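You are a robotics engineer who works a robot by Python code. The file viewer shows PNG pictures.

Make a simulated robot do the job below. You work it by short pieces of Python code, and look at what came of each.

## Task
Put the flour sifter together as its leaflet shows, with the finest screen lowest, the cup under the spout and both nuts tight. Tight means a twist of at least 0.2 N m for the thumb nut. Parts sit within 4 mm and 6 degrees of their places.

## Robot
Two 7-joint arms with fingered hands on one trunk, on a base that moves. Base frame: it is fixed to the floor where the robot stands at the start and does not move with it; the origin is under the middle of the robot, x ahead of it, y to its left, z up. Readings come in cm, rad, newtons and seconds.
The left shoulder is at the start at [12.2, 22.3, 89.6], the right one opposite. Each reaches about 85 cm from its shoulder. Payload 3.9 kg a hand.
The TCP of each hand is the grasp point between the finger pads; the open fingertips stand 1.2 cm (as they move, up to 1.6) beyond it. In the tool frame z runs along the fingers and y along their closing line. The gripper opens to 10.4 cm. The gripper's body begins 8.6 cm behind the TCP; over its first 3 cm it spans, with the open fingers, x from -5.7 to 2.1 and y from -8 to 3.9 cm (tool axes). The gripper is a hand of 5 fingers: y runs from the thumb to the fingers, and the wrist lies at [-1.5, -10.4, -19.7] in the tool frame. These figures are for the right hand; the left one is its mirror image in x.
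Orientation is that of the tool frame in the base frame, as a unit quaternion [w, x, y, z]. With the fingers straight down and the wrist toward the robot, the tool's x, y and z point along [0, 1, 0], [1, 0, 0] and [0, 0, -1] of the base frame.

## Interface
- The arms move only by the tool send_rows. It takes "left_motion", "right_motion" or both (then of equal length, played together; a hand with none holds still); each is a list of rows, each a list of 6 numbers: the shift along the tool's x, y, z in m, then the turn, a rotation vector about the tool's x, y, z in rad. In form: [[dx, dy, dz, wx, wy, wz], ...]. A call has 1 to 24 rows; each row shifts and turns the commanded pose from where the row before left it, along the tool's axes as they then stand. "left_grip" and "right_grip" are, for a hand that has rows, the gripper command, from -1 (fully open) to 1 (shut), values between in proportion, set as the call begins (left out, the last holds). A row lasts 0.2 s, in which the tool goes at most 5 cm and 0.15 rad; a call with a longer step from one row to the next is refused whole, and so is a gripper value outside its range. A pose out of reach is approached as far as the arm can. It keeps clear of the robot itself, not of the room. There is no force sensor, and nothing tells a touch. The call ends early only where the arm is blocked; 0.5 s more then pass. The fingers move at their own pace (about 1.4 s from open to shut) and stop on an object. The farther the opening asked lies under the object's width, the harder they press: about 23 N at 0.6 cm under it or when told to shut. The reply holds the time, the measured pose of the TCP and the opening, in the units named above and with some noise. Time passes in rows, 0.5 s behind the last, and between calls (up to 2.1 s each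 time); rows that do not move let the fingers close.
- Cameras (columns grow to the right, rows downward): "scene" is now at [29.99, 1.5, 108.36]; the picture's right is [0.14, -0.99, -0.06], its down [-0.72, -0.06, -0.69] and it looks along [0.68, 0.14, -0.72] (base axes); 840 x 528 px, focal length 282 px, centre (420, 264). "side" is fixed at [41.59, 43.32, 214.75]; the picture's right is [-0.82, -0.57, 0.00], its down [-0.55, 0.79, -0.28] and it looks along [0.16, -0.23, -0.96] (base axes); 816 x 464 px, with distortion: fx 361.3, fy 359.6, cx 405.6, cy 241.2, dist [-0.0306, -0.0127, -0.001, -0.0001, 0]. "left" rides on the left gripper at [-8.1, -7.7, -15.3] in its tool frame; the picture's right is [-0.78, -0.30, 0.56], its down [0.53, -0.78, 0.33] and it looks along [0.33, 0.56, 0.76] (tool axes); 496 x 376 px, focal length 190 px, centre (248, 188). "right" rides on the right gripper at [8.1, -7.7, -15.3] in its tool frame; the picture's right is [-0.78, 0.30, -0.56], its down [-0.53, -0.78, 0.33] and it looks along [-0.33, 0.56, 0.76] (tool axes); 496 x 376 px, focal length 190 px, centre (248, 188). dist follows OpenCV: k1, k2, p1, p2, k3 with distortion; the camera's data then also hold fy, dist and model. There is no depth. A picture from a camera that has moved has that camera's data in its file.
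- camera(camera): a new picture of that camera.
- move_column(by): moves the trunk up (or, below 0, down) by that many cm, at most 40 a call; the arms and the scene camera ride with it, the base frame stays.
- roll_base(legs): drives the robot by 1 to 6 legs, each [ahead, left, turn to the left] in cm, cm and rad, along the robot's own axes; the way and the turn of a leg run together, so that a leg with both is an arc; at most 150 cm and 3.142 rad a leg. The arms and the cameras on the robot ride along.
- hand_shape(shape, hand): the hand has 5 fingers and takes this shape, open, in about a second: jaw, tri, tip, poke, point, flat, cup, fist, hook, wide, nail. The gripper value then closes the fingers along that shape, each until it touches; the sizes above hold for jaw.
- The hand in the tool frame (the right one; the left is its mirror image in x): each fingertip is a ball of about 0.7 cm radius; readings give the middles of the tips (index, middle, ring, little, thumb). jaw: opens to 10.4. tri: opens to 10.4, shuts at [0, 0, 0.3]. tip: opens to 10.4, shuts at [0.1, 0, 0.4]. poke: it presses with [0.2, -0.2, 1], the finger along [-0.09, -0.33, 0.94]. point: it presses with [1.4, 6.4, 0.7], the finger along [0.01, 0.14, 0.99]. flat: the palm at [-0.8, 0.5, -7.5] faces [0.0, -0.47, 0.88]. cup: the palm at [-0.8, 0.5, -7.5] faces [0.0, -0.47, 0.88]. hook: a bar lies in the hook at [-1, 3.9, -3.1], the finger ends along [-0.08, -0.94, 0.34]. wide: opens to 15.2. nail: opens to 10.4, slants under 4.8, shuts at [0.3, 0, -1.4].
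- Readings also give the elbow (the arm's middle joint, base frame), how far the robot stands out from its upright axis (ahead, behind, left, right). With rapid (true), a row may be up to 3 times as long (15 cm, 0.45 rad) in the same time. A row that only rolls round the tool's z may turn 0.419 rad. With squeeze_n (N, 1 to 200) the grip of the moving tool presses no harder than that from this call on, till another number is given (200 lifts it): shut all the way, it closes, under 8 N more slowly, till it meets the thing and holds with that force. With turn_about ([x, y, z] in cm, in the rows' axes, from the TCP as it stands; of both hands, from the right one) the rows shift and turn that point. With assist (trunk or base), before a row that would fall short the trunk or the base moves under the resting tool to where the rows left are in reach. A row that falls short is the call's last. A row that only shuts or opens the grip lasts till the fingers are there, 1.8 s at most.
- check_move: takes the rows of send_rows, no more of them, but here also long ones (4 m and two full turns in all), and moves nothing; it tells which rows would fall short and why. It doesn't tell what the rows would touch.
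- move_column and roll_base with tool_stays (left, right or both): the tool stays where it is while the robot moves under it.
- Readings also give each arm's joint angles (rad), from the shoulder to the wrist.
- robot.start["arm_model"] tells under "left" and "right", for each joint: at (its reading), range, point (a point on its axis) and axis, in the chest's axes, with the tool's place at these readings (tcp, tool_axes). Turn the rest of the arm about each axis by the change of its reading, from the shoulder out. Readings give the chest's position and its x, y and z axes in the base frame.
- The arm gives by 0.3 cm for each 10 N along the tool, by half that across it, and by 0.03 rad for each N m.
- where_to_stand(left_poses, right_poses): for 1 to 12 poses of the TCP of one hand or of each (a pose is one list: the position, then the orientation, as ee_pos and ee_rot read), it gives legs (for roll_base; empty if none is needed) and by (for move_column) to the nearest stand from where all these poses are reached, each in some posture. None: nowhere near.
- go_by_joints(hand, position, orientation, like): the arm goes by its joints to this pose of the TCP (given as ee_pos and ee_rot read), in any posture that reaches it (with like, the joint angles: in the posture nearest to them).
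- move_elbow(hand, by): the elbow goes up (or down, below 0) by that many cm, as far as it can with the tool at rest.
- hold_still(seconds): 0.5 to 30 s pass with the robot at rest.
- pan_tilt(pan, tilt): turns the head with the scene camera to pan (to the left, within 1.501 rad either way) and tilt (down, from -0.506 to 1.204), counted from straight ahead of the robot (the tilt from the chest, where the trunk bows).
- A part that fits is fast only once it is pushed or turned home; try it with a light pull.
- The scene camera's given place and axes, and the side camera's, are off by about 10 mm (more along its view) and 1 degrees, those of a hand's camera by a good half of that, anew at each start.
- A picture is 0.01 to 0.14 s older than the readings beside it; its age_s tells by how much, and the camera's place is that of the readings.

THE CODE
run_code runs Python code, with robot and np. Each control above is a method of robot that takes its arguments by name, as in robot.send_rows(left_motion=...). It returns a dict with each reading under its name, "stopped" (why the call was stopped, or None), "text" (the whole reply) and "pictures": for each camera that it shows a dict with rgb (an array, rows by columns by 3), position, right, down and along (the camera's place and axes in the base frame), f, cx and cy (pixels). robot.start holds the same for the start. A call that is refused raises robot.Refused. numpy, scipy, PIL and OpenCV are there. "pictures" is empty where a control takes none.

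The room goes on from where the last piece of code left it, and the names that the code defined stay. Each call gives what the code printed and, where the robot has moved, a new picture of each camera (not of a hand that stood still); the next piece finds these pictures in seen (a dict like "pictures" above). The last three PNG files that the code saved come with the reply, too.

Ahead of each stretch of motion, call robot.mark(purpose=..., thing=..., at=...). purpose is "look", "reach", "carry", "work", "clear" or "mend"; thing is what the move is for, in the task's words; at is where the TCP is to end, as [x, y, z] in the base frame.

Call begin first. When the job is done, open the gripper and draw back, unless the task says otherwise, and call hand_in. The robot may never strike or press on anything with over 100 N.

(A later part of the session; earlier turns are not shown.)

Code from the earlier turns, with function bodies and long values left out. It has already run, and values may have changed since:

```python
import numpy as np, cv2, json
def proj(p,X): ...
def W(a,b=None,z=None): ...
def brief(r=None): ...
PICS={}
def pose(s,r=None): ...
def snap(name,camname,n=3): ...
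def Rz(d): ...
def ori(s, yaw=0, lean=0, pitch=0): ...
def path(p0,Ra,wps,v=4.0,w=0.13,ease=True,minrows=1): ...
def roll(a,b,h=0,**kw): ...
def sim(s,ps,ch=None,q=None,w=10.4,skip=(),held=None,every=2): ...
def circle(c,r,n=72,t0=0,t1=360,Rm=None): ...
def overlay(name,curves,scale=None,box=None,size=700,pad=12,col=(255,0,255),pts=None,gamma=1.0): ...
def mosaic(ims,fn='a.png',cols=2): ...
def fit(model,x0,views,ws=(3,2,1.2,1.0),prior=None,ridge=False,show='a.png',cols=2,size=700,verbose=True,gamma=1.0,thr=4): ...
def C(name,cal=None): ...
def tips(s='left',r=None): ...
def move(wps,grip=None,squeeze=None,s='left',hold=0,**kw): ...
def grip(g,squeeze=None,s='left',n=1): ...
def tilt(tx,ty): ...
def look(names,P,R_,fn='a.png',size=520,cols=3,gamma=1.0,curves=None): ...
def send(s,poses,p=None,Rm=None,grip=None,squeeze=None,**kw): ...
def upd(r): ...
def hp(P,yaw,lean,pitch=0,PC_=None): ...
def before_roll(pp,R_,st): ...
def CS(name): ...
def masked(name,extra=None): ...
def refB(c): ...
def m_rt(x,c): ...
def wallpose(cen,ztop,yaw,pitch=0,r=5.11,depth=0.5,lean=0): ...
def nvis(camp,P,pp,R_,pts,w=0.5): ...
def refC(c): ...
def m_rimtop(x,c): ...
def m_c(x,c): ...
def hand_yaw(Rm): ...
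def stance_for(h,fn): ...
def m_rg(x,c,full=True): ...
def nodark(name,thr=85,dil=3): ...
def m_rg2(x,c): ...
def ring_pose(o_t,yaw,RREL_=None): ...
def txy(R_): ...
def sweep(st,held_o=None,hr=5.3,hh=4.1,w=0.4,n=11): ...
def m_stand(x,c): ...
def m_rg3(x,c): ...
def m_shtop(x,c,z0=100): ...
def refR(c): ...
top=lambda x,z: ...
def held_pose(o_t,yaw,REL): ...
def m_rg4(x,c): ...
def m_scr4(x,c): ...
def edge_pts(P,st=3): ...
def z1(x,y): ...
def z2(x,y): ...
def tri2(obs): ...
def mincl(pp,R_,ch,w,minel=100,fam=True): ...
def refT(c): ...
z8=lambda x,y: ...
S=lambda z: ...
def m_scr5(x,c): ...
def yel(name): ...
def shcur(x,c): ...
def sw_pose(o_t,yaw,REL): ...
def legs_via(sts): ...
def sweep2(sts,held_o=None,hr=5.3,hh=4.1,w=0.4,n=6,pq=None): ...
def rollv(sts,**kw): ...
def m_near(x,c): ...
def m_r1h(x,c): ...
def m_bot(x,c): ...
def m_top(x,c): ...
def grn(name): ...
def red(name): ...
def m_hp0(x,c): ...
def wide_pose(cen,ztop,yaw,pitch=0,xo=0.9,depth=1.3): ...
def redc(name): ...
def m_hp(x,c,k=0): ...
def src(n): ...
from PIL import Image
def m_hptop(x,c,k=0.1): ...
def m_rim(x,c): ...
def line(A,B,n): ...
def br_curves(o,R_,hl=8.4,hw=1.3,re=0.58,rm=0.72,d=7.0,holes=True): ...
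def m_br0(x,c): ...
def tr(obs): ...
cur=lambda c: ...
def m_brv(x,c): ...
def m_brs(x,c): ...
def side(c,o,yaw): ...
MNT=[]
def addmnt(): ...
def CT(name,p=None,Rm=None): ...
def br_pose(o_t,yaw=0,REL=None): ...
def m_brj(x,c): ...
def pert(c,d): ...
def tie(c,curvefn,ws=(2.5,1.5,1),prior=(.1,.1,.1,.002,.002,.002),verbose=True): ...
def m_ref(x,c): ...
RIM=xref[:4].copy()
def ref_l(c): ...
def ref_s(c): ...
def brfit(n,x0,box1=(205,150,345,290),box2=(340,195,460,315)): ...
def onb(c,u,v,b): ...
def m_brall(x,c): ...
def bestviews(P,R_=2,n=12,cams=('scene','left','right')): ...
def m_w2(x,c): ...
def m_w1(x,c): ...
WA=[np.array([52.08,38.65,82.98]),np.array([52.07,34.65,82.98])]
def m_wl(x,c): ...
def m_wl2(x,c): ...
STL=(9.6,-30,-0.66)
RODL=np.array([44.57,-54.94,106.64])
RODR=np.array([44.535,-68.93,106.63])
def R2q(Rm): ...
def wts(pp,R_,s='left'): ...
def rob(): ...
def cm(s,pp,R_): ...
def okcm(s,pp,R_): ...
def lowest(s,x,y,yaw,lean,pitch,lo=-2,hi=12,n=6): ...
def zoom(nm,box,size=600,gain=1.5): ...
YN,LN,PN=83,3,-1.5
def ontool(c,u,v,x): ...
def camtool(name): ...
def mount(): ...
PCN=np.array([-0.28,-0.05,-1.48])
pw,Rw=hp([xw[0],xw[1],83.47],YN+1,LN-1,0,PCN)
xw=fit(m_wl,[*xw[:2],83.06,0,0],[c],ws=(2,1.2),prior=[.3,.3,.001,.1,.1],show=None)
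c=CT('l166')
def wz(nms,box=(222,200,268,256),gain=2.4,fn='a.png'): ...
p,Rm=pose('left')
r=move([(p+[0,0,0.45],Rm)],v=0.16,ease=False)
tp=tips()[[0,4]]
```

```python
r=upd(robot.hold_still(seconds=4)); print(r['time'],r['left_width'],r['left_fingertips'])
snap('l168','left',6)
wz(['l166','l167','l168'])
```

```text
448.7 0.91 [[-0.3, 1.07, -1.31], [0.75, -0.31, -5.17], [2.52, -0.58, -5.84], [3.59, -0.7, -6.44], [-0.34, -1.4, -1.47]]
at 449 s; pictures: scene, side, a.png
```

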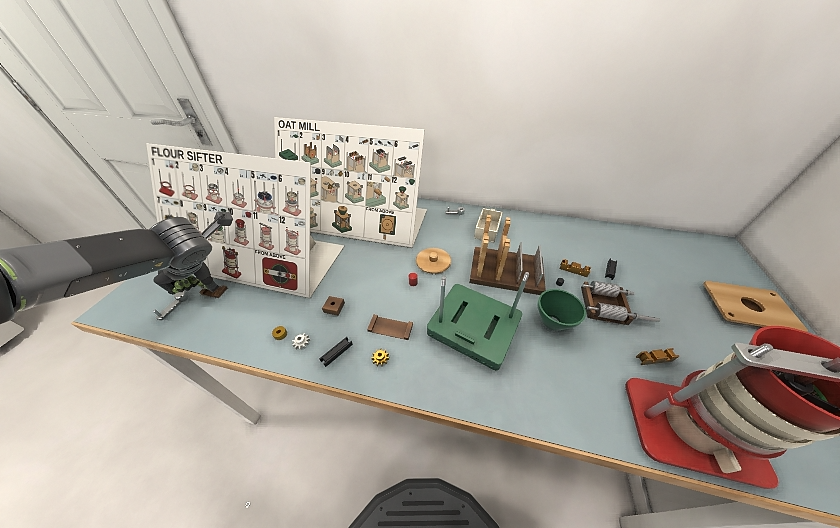

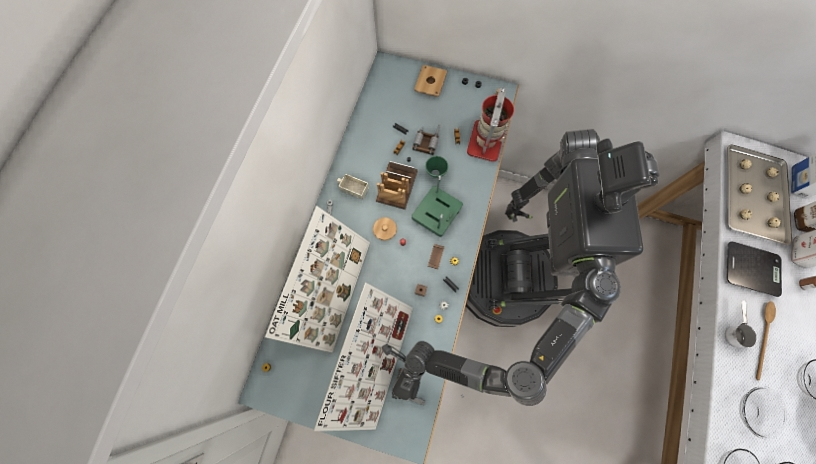

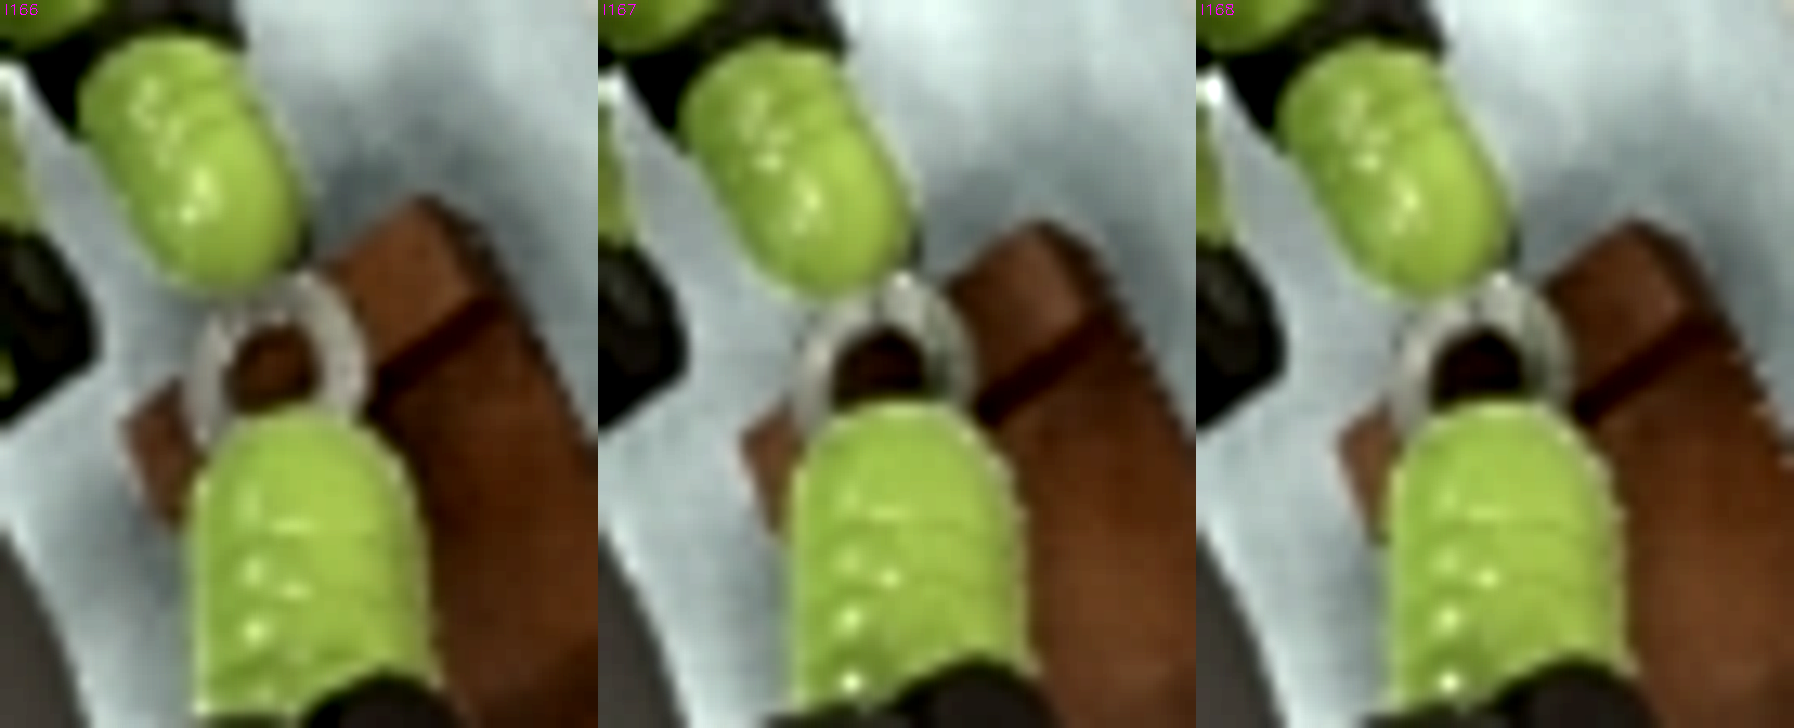

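```python
p,Rm=pose('left')
R1_=Rz(-8)@Rm
wps=[(p+[0,0,1.8],Rm),(p+[-0.5,-5,3.2],Rz(-2)@Rm),(p+[-1.0,-14,4.0],R1_)]
ps=path(p,Rm,wps,v=1.6,w=0.04); print(len(ps)); qe=sim('left',ps,w=1.0,every=3)
r=send('left',ps,p,Rm); brief(r); print(r['left_fingertips']); addmnt()
snap('l169','left',6); snap('s169','scene')
wz(['l167','l168','l169'],gain=1.8)
```

```text
12
0 [52. 39. 83.] [ 1.68  0.95 -2.1   1.27 -2.11  1.14 -1.32]  el [ 21.  27. 116.] 2.2 little-crankO
3 [52. 36. 85.] [ 1.74  0.98 -2.1   1.41 -2.13  1.22 -1.28]  el [ 20.  28. 117.] 3.7 cam-leafA
6 [51. 31. 86.] [ 1.77  0.98 -2.1   1.57 -2.16  1.3  -1.19]  el [ 20.  28. 117.] 4.4 index-leafA
9 [51. 27. 86.] [ 1.78  0.96 -2.1   1.69 -2.18  1.36 -1.12]  el [ 21.  28. 118.] 4.7 index-leafA
11 [51. 25. 86.] [ 1.78  0.94 -2.1   1.74 -2.19  1.38 -1.09]  el [ 21.  27. 118.] 4.7 index-leafA
t 451.4 robot a,b [ 10.407 -24.958] h 0.563 trunk [-27.1, 12.1] out [54.6, 38.4, 55.6, 40.3] head [-0.002, 0.749]
  left T [50.926 24.767 86.4  ] w 0.9 nail q [1.822, 0.941, -2.142, 1.756, -2.173, 1.377, -1.068] elbowT [ 21.493  26.956 118.   ]
  right T [ 13.695 -54.21   34.53 ] w 10.37 jaw q [-0.236, 0.368, -0.623, 0.745, 0.433, -0.478, 0.557] elbowT [ 13.923 -57.805  85.47 ]
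[[-0.3, 1.07, -1.31], [0.75, -0.31, -5.17], [2.52, -0.58, -5.84], [3.59, -0.7, -6.44], [-0.34, -1.4, -1.47]]
at 451 s; pictures: scene, left, side, a.png
```

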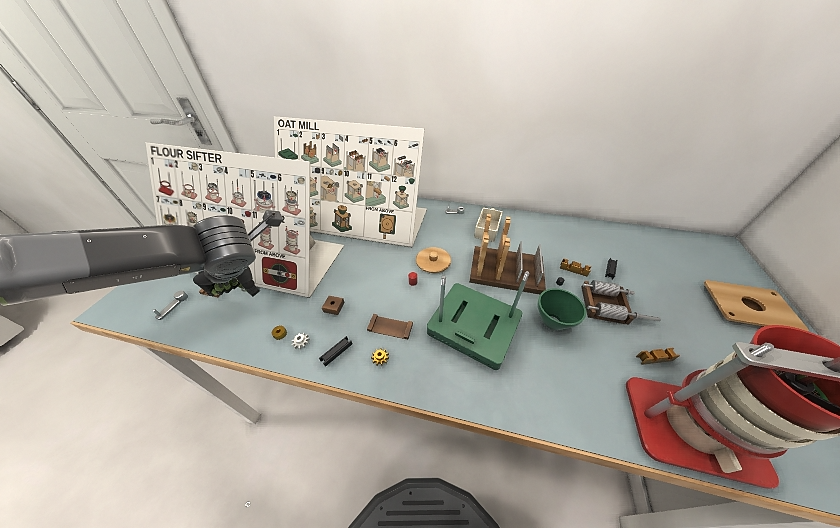

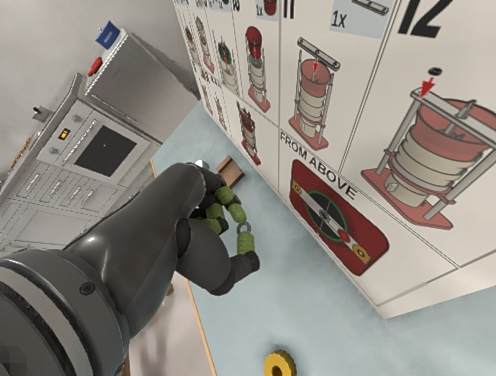

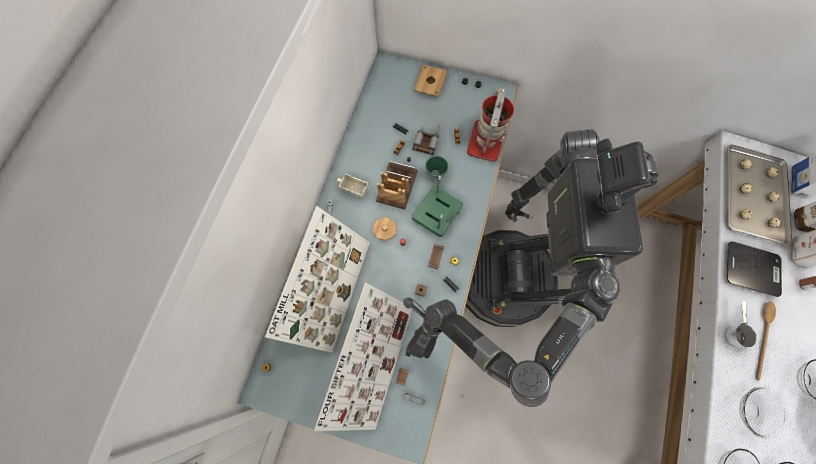

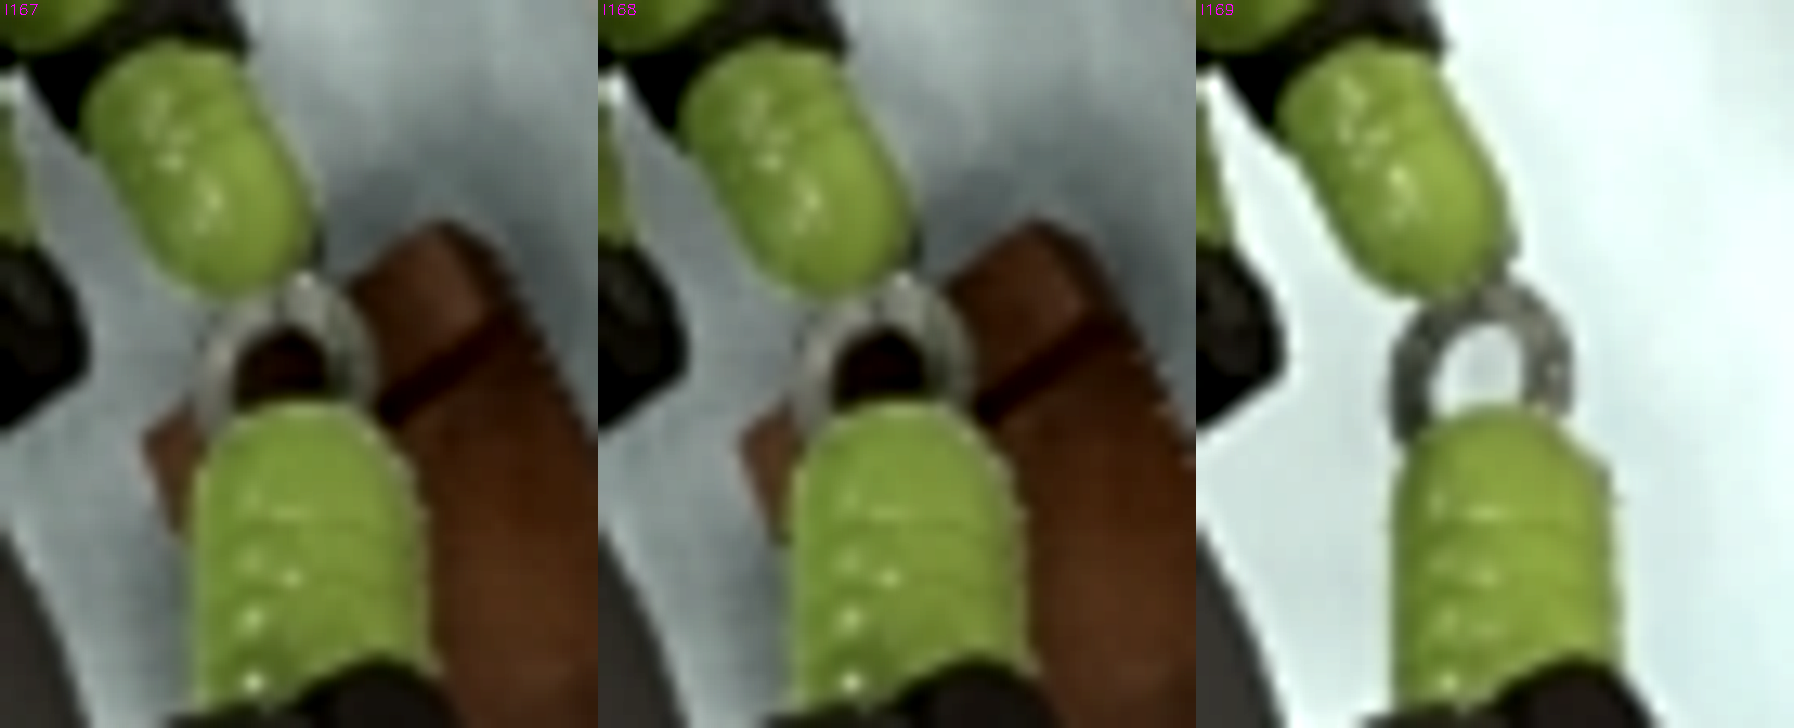

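```python
p,Rm=pose('left'); c=CT('l169'); tp=tips()[[0,4]]
def m_wn(x,c):
    # washer as seen by the hand camera past the thumb; x: centre of mid-plane, tilts
    o=x[:3]; R_=tilt(x[3],x[4]); p_,Rm_=c['tool']; y=R_.T@Rm_[:,1]; a0=np.degrees(np.arctan2(y[1],y[0]))
    return [circle(o,0.83,14,a0-125,a0-30,R_),circle(o,0.83,12,a0+45,a0+115,R_),circle(o,0.40,20,a0-115,a0+105,R_)]
c['tool']=(p,Rm)
o0=tp.mean(0)-[0,0,0.55]
for dz in (-0.15,0,0.15):
    xw=fit(m_wn,[*(o0+[0,0,dz]),0,0],[c],ws=(2,1.2,1),prior=[.3,.3,.02,10,10],show=None); print(Rm.T@(xw[:3]-p),Rm.T@(tp.mean(0)-p))
xw=fit(m_wn,[*o0,0,0],[c],ws=(2,1.2,1),prior=[.3,.3,.02,10,10],show=None)
look([c],o0,2,size=800,cols=1,curves=lambda c:m_wn(xw,c)+[tp])
WREL=Rm.T@(xw[:3]-p); WR=Rm.T@tilt(xw[3],xw[4])[:,2]; print(WREL,WR)
```

```text
fit [ 51.281  24.517  87.099 -10.362   7.953] +- [0.015 0.029 0.02  4.99  2.986] res ['0.20/24']
[-0.431 -0.151 -0.686] [-0.32  -0.165 -1.39 ]
fit [50.931 24.604 87.25   3.475  0.213] +- [0.011 0.018 0.02  2.713 1.771] res ['0.13/45']
[-0.075 -0.15  -0.849] [-0.32  -0.165 -1.39 ]
fit [50.988 24.51  87.399  3.52  -0.897] +- [0.011 0.018 0.02  2.603 1.689] res ['0.12/45']
[-0.159 -0.226 -0.996] [-0.32  -0.165 -1.39 ]
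fit [50.931 24.604 87.25   3.475  0.213] +- [0.011 0.018 0.02  2.713 1.771] res ['0.13/45']
[-0.075 -0.15  -0.849] [-0.055 -0.049 -0.997]
at 451 s; pictures: a.png
```

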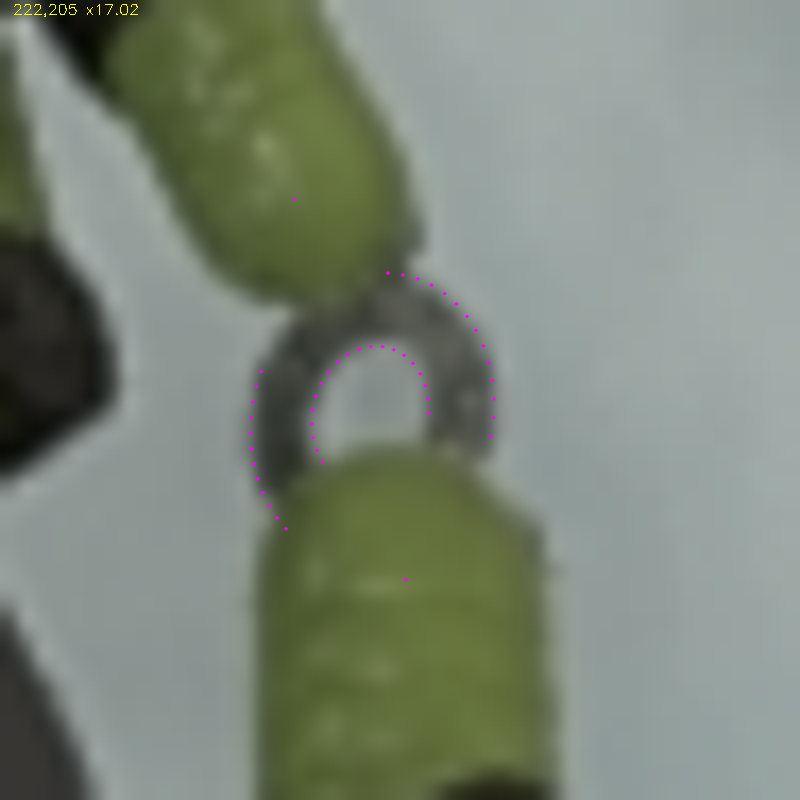

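```python
WREL=np.array([-0.09,-0.16,-0.87])
ph,Rh=hp(RODL+[0.8,0.8,2.6],2,2,1,WREL)
pb,Rb=before_roll(ph,Rh,STL); print(pb,hand_yaw(Rb))
wps=[(np.array([50,12,95.]),ori('left',68,2,0)),(pb+[0,6,-1.5],Rz(4)@Rb),(pb,Rb)]
ps=path(p,Rm,wps,v=2.6,w=0.06); qe=sim('left',ps,w=1.0,every=4)
sweep2([STL],w=1.0,pq=(pb,Rb,qe))
r=send('left',ps,p,Rm); print(r['left_width'],r['left_fingertips'])
if r['left_width']>0.7:
    r=roll(*STL); brief(r); print(r['left_fingertips']); addmnt()
snap('l170','left',6); snap('s170','scene',6); c=CT('l170'); p,Rm=pose('left'); o=p+Rm@WREL; print(o)
look([c,CS('s170')],o-[0,0,1],3,size=900,cols=2,curves=lambda c:[circle(o,0.8,16),circle(RODL,0.38,10)])
```

```text
[ 51.581 -11.686 108.37 ] 53.680793120800224
0 [51. 24. 87.] [ 1.83  0.93 -2.13  1.78 -2.16  1.4  -1.06]  el [ 21.  27. 119.] 5.3 index-leafA
4 [50. 15. 93.] [ 1.94  0.85 -2.06  1.97 -2.06  1.56 -1.  ]  el [ 23.  26. 121.] 8.5 index-leafA
8 [50.  7. 99.] [ 2.02  0.69 -1.95  2.03 -1.9   1.69 -0.95]  el [ 27.  22. 125.] 11.9 index-leafA
12 [ 51.  -1. 105.] [ 2.1   0.48 -1.82  1.96 -1.74  1.77 -0.94]  el [ 30.  17. 129.] 16.6 thumb-grodL
16 [ 52. -11. 108.] [ 2.14  0.24 -1.72  1.84 -1.64  1.81 -0.93]  el [ 33.  10. 131.] 11.7 thumb-grodL
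17 [ 52. -12. 108.] [ 2.14  0.22 -1.72  1.82 -1.63  1.82 -0.93]  el [ 34.   9. 131.] 11.4 thumb-grodL
(11,-26,0.06) leg 70 tcp [ 54. -20. 108.] 9.9 index-grodL
(11,-27,-0.12) leg 69 tcp [ 54. -29. 108.] 10.8 index-grodR
(10,-28,-0.30) leg 69 tcp [ 53. -38. 108.] 11.9 index-grodR
(10,-29,-0.48) leg 68 tcp [ 50. -46. 108.] 8.3 thumb-bridge
(10,-30,-0.66) leg 67 tcp [ 46. -54. 108.] 1.5 thumb-rodL
0.9 [[-0.3, 1.07, -1.31], [0.75, -0.31, -5.17], [2.52, -0.58, -5.84], [3.59, -0.7, -6.44], [-0.34, -1.4, -1.47]]
t 459.0 robot a,b [  9.642 -29.762] h -0.331 trunk [-27.1, 12.1] out [47.7, 38.4, 33.3, 40.3] head [-0.002, 0.749]
  left T [ 45.697 -53.427 108.6  ] w 0.9 nail q [2.232, 0.216, -1.801, 1.841, -1.562, 1.721, -0.923] elbowT [ 49.961 -25.612 133.65 ]
  right T [-11.251 -50.668  34.57 ] w 10.37 jaw q [-0.234, 0.367, -0.623, 0.742, 0.435, -0.476, 0.555] elbowT [-13.89  -53.184  85.18 ]
[[-0.3, 1.07, -1.31], [0.75, -0.31, -5.17], [2.52, -0.58, -5.84], [3.59, -0.7, -6.44], [-0.34, -1.4, -1.47]]
[ 45.526 -53.489 109.47 ]
at 459 s; pictures: scene, right, left, side, a.png
```

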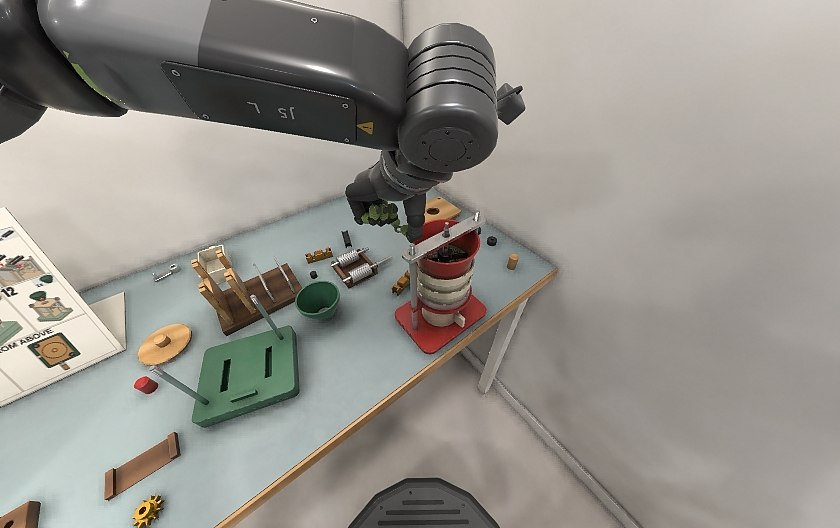

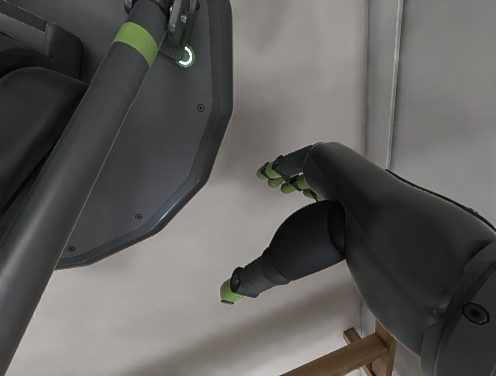

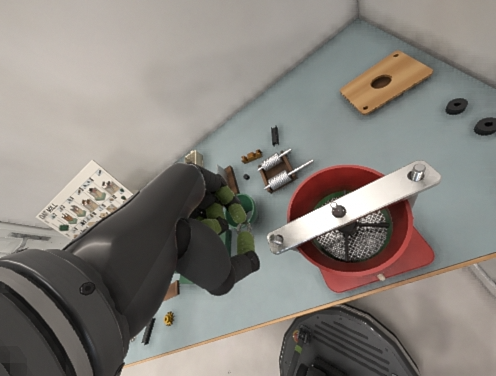

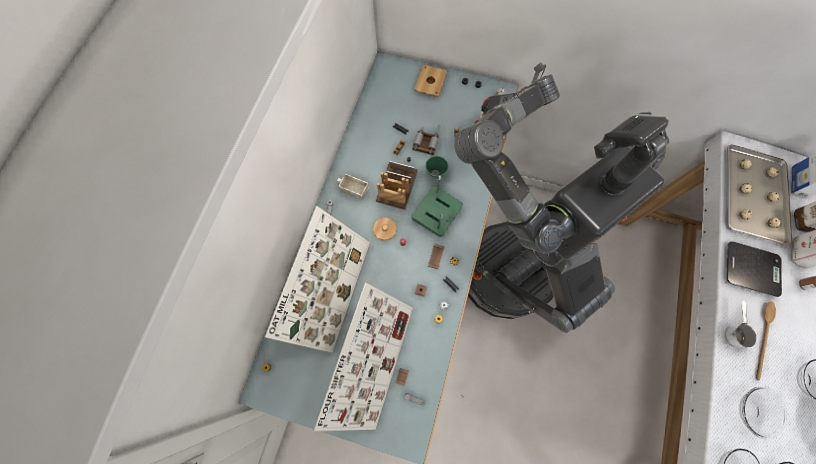

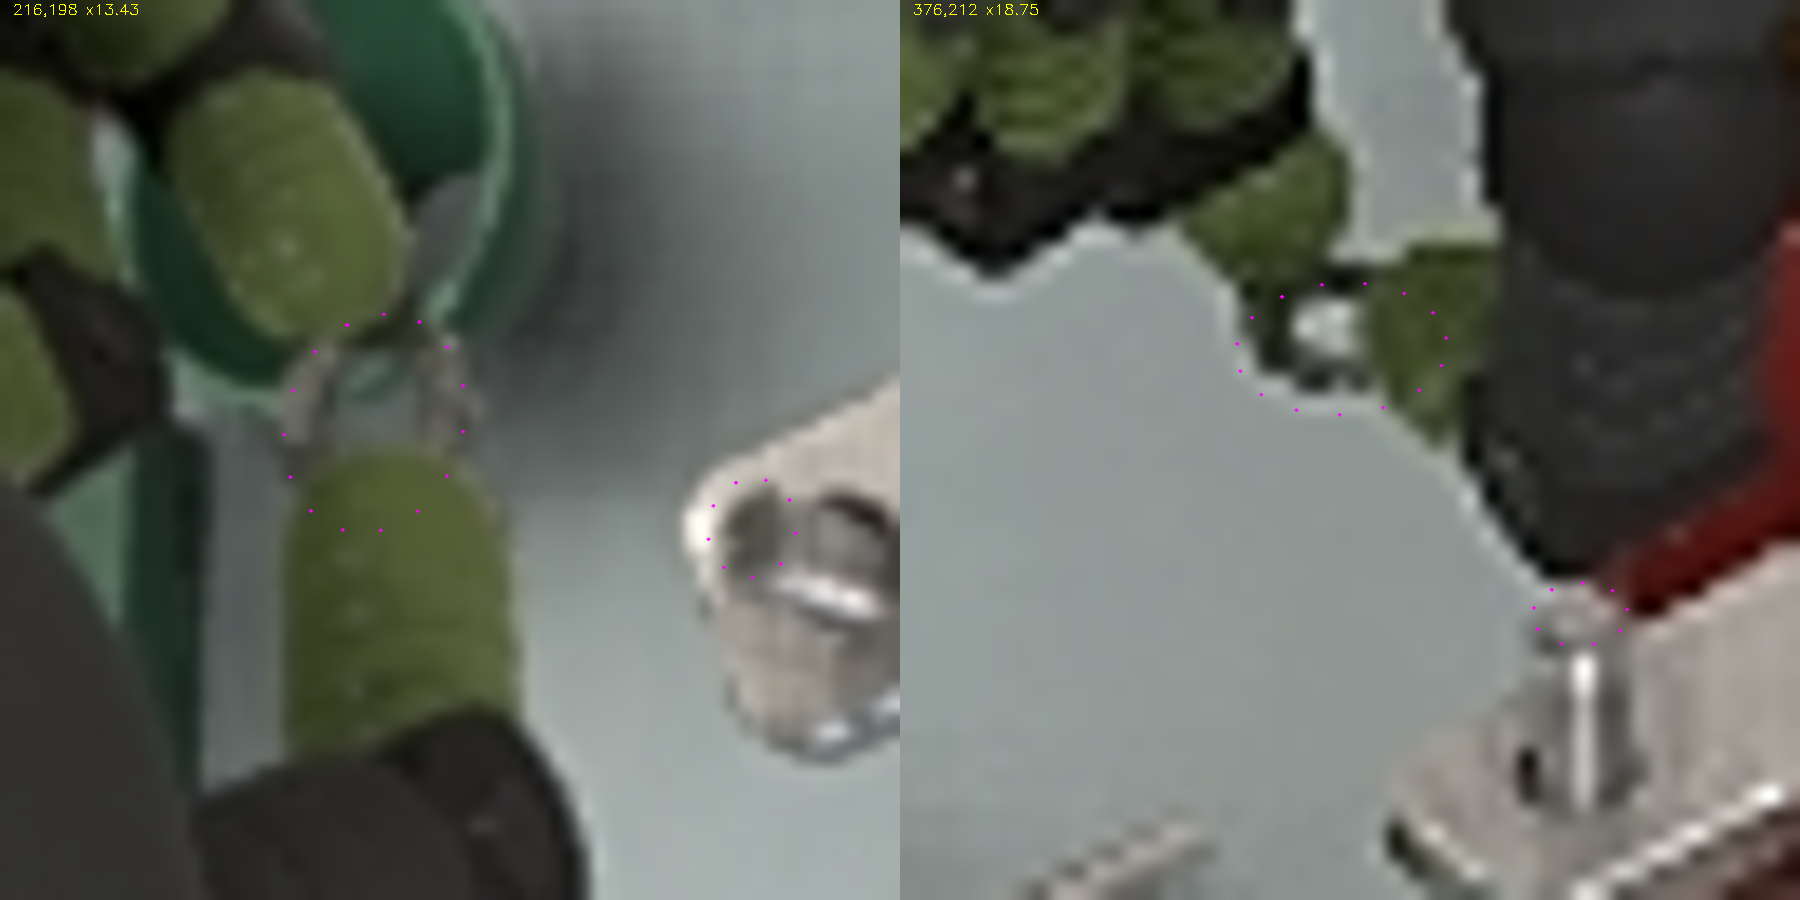

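```python
pp,R_=hp(RODL+[-0.05,0,0.65],2,2,1,WREL)
r=move([(pp+[0,0,0.6],R_),(pp,R_)],v=0.7); brief(r); addmnt(); print(r['left_fingertips'])
def wlook(n,rod,Rr=1.8):
    snap('l%d'%n,'left',8); snap('s%d'%n,'scene',8); c=CT('l%d'%n); cs=CS('s%d'%n); p,Rm=pose('left'); o=p+Rm@WREL; print('pred',o,o-rod)
    ims=[]
    for cc in (c,cs):
        u=proj(cc,(o+rod)/2); h=Rr*cc['f']/((o-cc['position'])@cc['along'])*1.15
        ims.append(overlay(cc,[circle(o,0.8,12),np.array([o,o]),np.array([rod,rod])],box=(u[0]-h,u[1]-h,u[0]+h,u[1]+h),size=900,gamma=0.7))
    mosaic(ims,'a.png',2); return c,cs,o
c,cs,o=wlook(171,RODL)
```

```text
t 460.7 robot a,b [  9.642 -29.762] h -0.331 trunk [-27.1, 12.1] out [47.8, 38.4, 31.5, 40.4] head [-0.002, 0.749]
  left T [ 44.696 -54.886 106.38 ] w 0.9 nail q [2.192, 0.159, -1.817, 1.822, -1.588, 1.702, -0.885] elbowT [ 49.378 -27.62  132.22 ]
  right T [-11.264 -50.706  34.54 ] w 10.37 jaw q [-0.234, 0.367, -0.623, 0.74, 0.435, -0.476, 0.555] elbowT [-13.89  -53.184  85.18 ]
[[-0.3, 1.07, -1.31], [0.75, -0.31, -5.17], [2.52, -0.58, -5.84], [3.59, -0.7, -6.44], [-0.34, -1.4, -1.47]]
pred [ 44.526 -54.947 107.251] [-0.044 -0.007  0.611]
at 461 s; pictures: scene, left, side, a.png
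```

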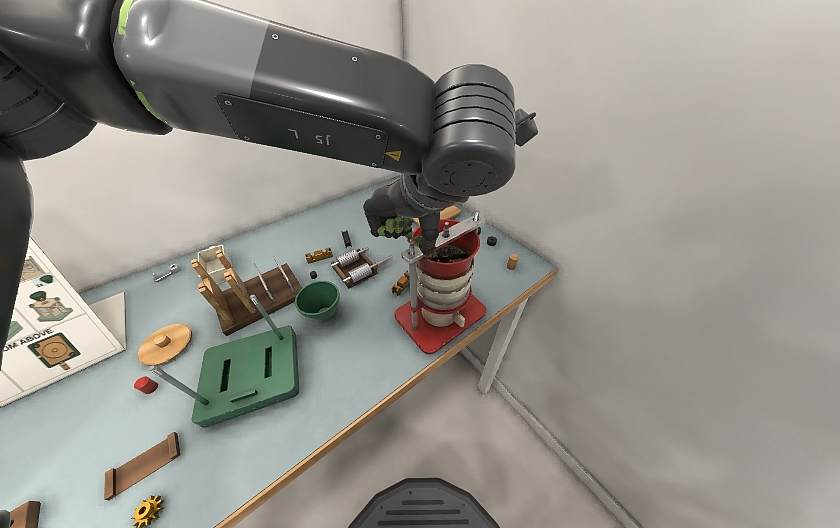

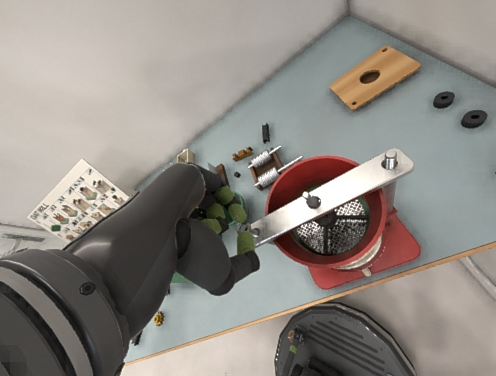

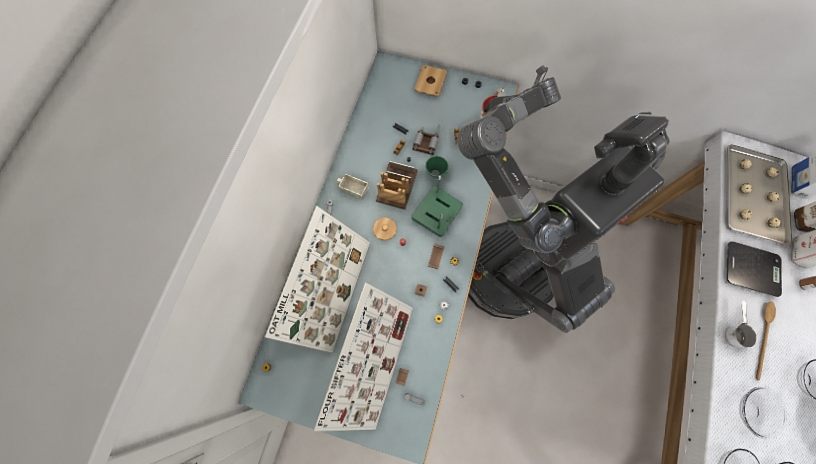

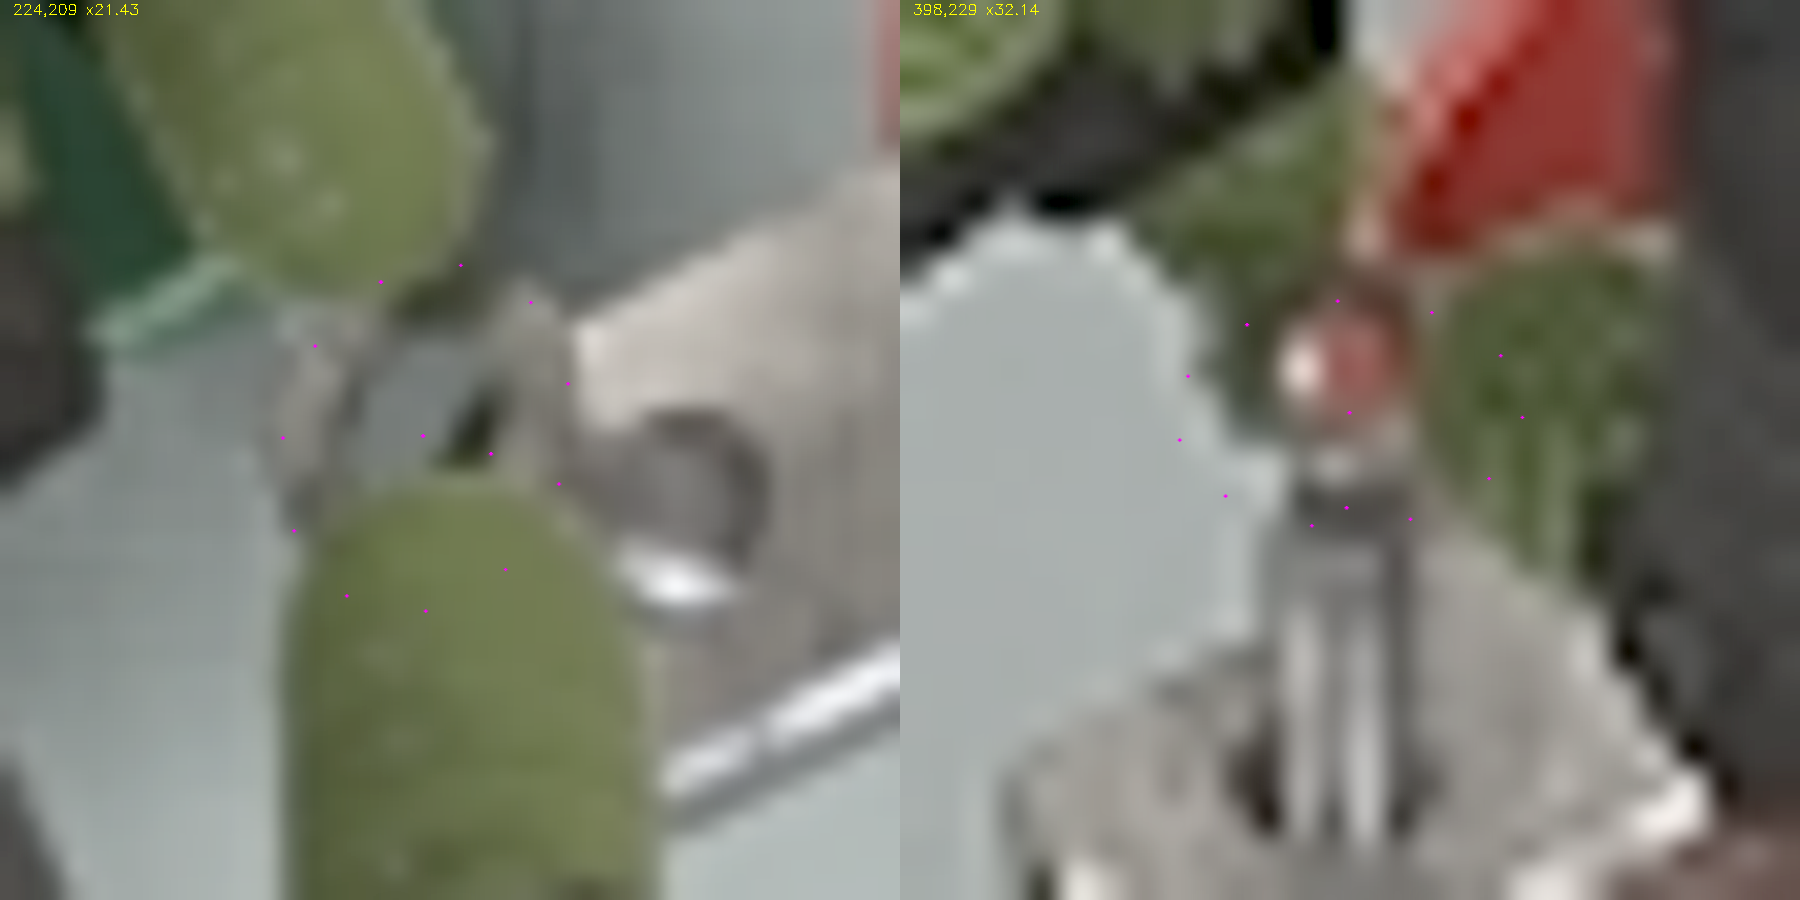

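```python
def jac(c,P):
    return np.array([(proj(c,P+0.01*e)-proj(c,P-0.01*e))/0.02 for e in np.eye(3)]).T
def rel(obs,P):
    A=np.vstack([jac(c,P) for c,d in obs]); b=np.concatenate([d for c,d in obs]); x=np.linalg.lstsq(A,b,rcond=None)[0]; return x,A@x-b,np.sqrt(np.diag(np.linalg.inv(A.T@A)))*0.3
print(jac(c,RODL),jac(cs,RODL))
print(rel([(c,(-3.87,-1.35)),(cs,(0.12,-4.6))],RODL))
# tie hand cam to the bridge
cb=tie(c,lambda c:br_curves(np.array([44.595,-61.875,104.81]),Rz(-0.4),8.33,1.245,holes=False)[:4]+[circle(RODR,0.36,12),circle(RIM[:3],RIM[3],40,190,260)])
print((proj(cb,RODL)-[224,209])*21.43,(proj(c,RODL)-[224,209])*21.43)
c0=C('l170'); cb0=tie(c0,lambda c:br_curves(np.array([44.595,-61.875,104.81]),Rz(-0.4),8.33,1.245,holes=False)[:4]+[circle(RODR,0.36,12),circle(RIM[:3],RIM[3],40,190,260)])
print((proj(cb0,RODL)-[216,198])*13.43)
mosaic([overlay(cb0,[circle(RODL,0.34,16),circle(np.array([44.64,-54.875,104.81]),0.534,16)],box=(258,224,294,260),size=900,gamma=0.7),overlay(cb,[circle(RODL,0.34,16),circle(np.array([44.64,-54.875,104.81]),0.534,16)],box=(232,214,268,250),size=900,gamma=0.7)],'a.png',2)
```

```text
[[-2.546 -7.887 -5.332]
 [-8.971  4.21  -1.921]] [[-3.981 -5.343 -0.199]
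 [-3.461  2.749 -5.007]]
(array([-0.05 , -0.063,  0.874]), array([-0.165, -0.147,  0.243,  0.222]), array([0.036, 0.03 , 0.053]))
tie [-0.021 -0.015 -0.038] [0.116 0.06  0.218] res 0.20 139
[494.797 463.808] [491.099 453.72 ]
tie [-0.052 -0.041 -0.043] [0.088 0.052 0.174] res 0.17 147
[759.649 533.908]
at 461 s; pictures: a.png
```

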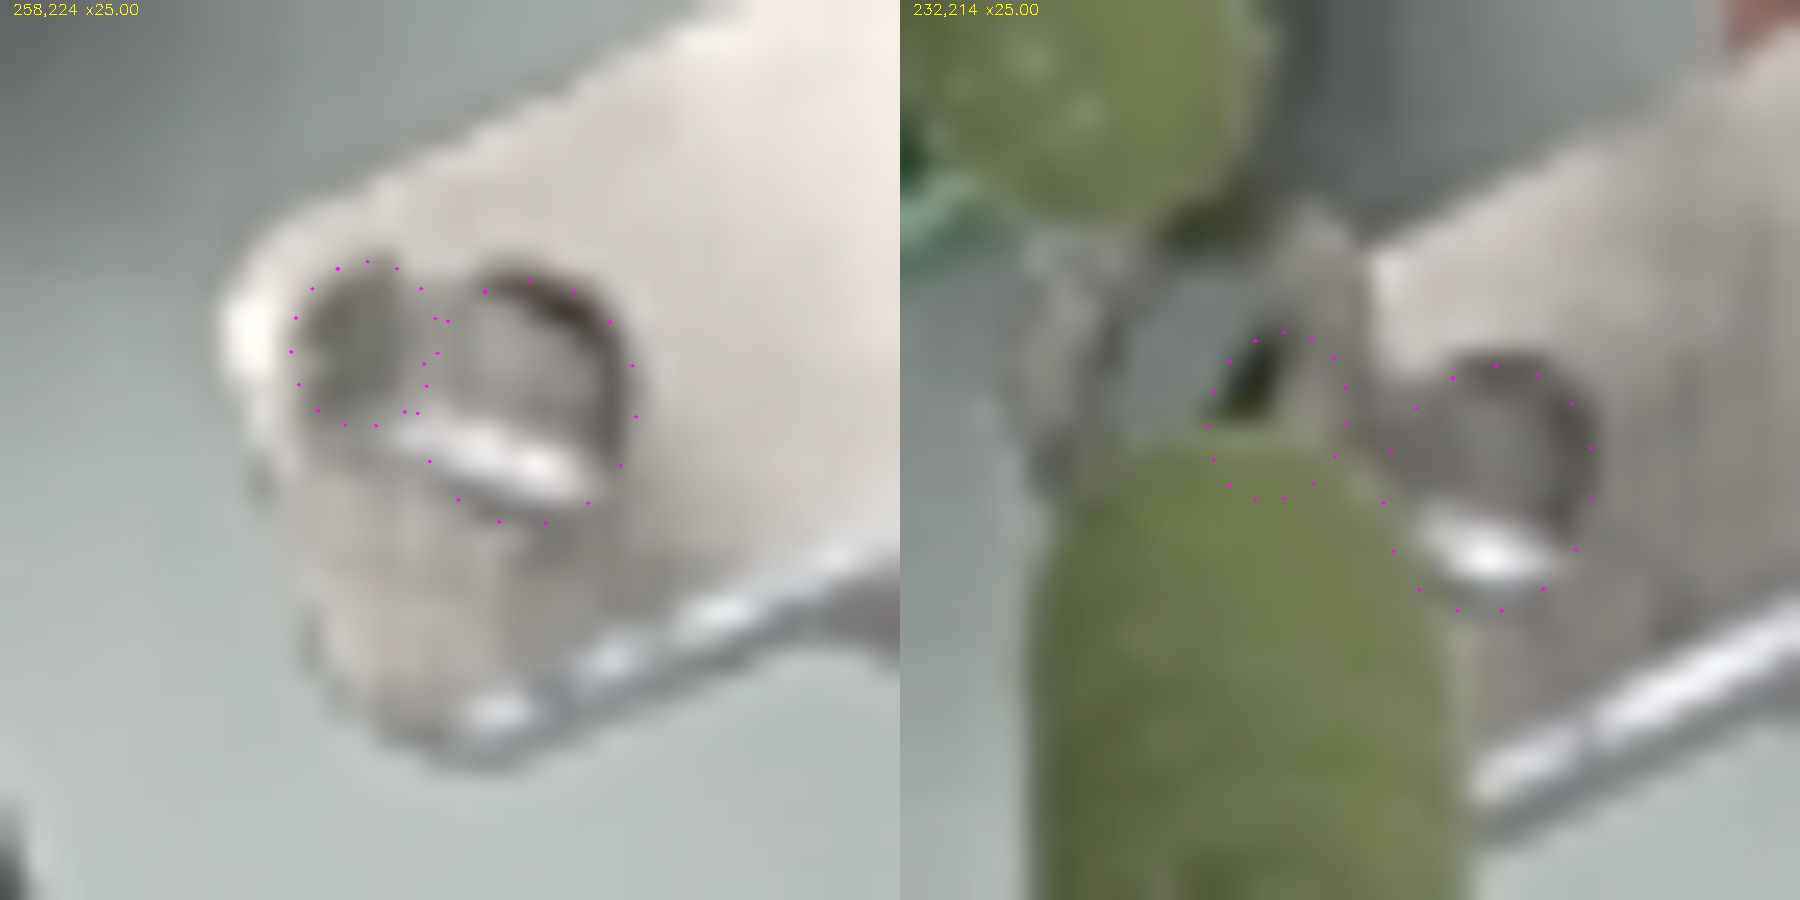

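```python
d_,e_,s_=rel([(c,(-3.5,-1.26)),(cs,(0.12,-4.6))],RODL); print(d_,e_)
p,Rm=pose('left')
r=move([(p+[-d_[0],-d_[1],-0.3],Rm),(p+[-d_[0],-d_[1],-0.66],Rm)],v=0.25); brief(r); print(r['left_fingertips'])
c,cs,o=wlook(172,RODL)
```

```text
[-0.055 -0.08   0.847] [-0.243 -0.216  0.357  0.328]
t 461.7 robot a,b [  9.642 -29.762] h -0.331 trunk [-27.1, 12.1] out [47.8, 38.4, 31.6, 40.4] head [-0.002, 0.749]
  left T [ 44.68 -54.87 105.83] w 0.9 nail q [2.185, 0.159, -1.824, 1.831, -1.597, 1.696, -0.874] elbowT [ 49.432 -28.06  132.26 ]
  right T [-11.264 -50.706  34.54 ] w 10.37 jaw q [-0.234, 0.367, -0.623, 0.74, 0.435, -0.476, 0.555] elbowT [-13.89  -53.184  85.18 ]
[[-0.3, 1.07, -1.31], [0.75, -0.31, -5.17], [2.52, -0.58, -5.84], [3.59, -0.7, -6.44], [-0.34, -1.4, -1.47]]
pred [ 44.511 -54.932 106.701] [-0.059  0.008  0.061]
at 462 s; pictures: scene, left, side, a.png
```

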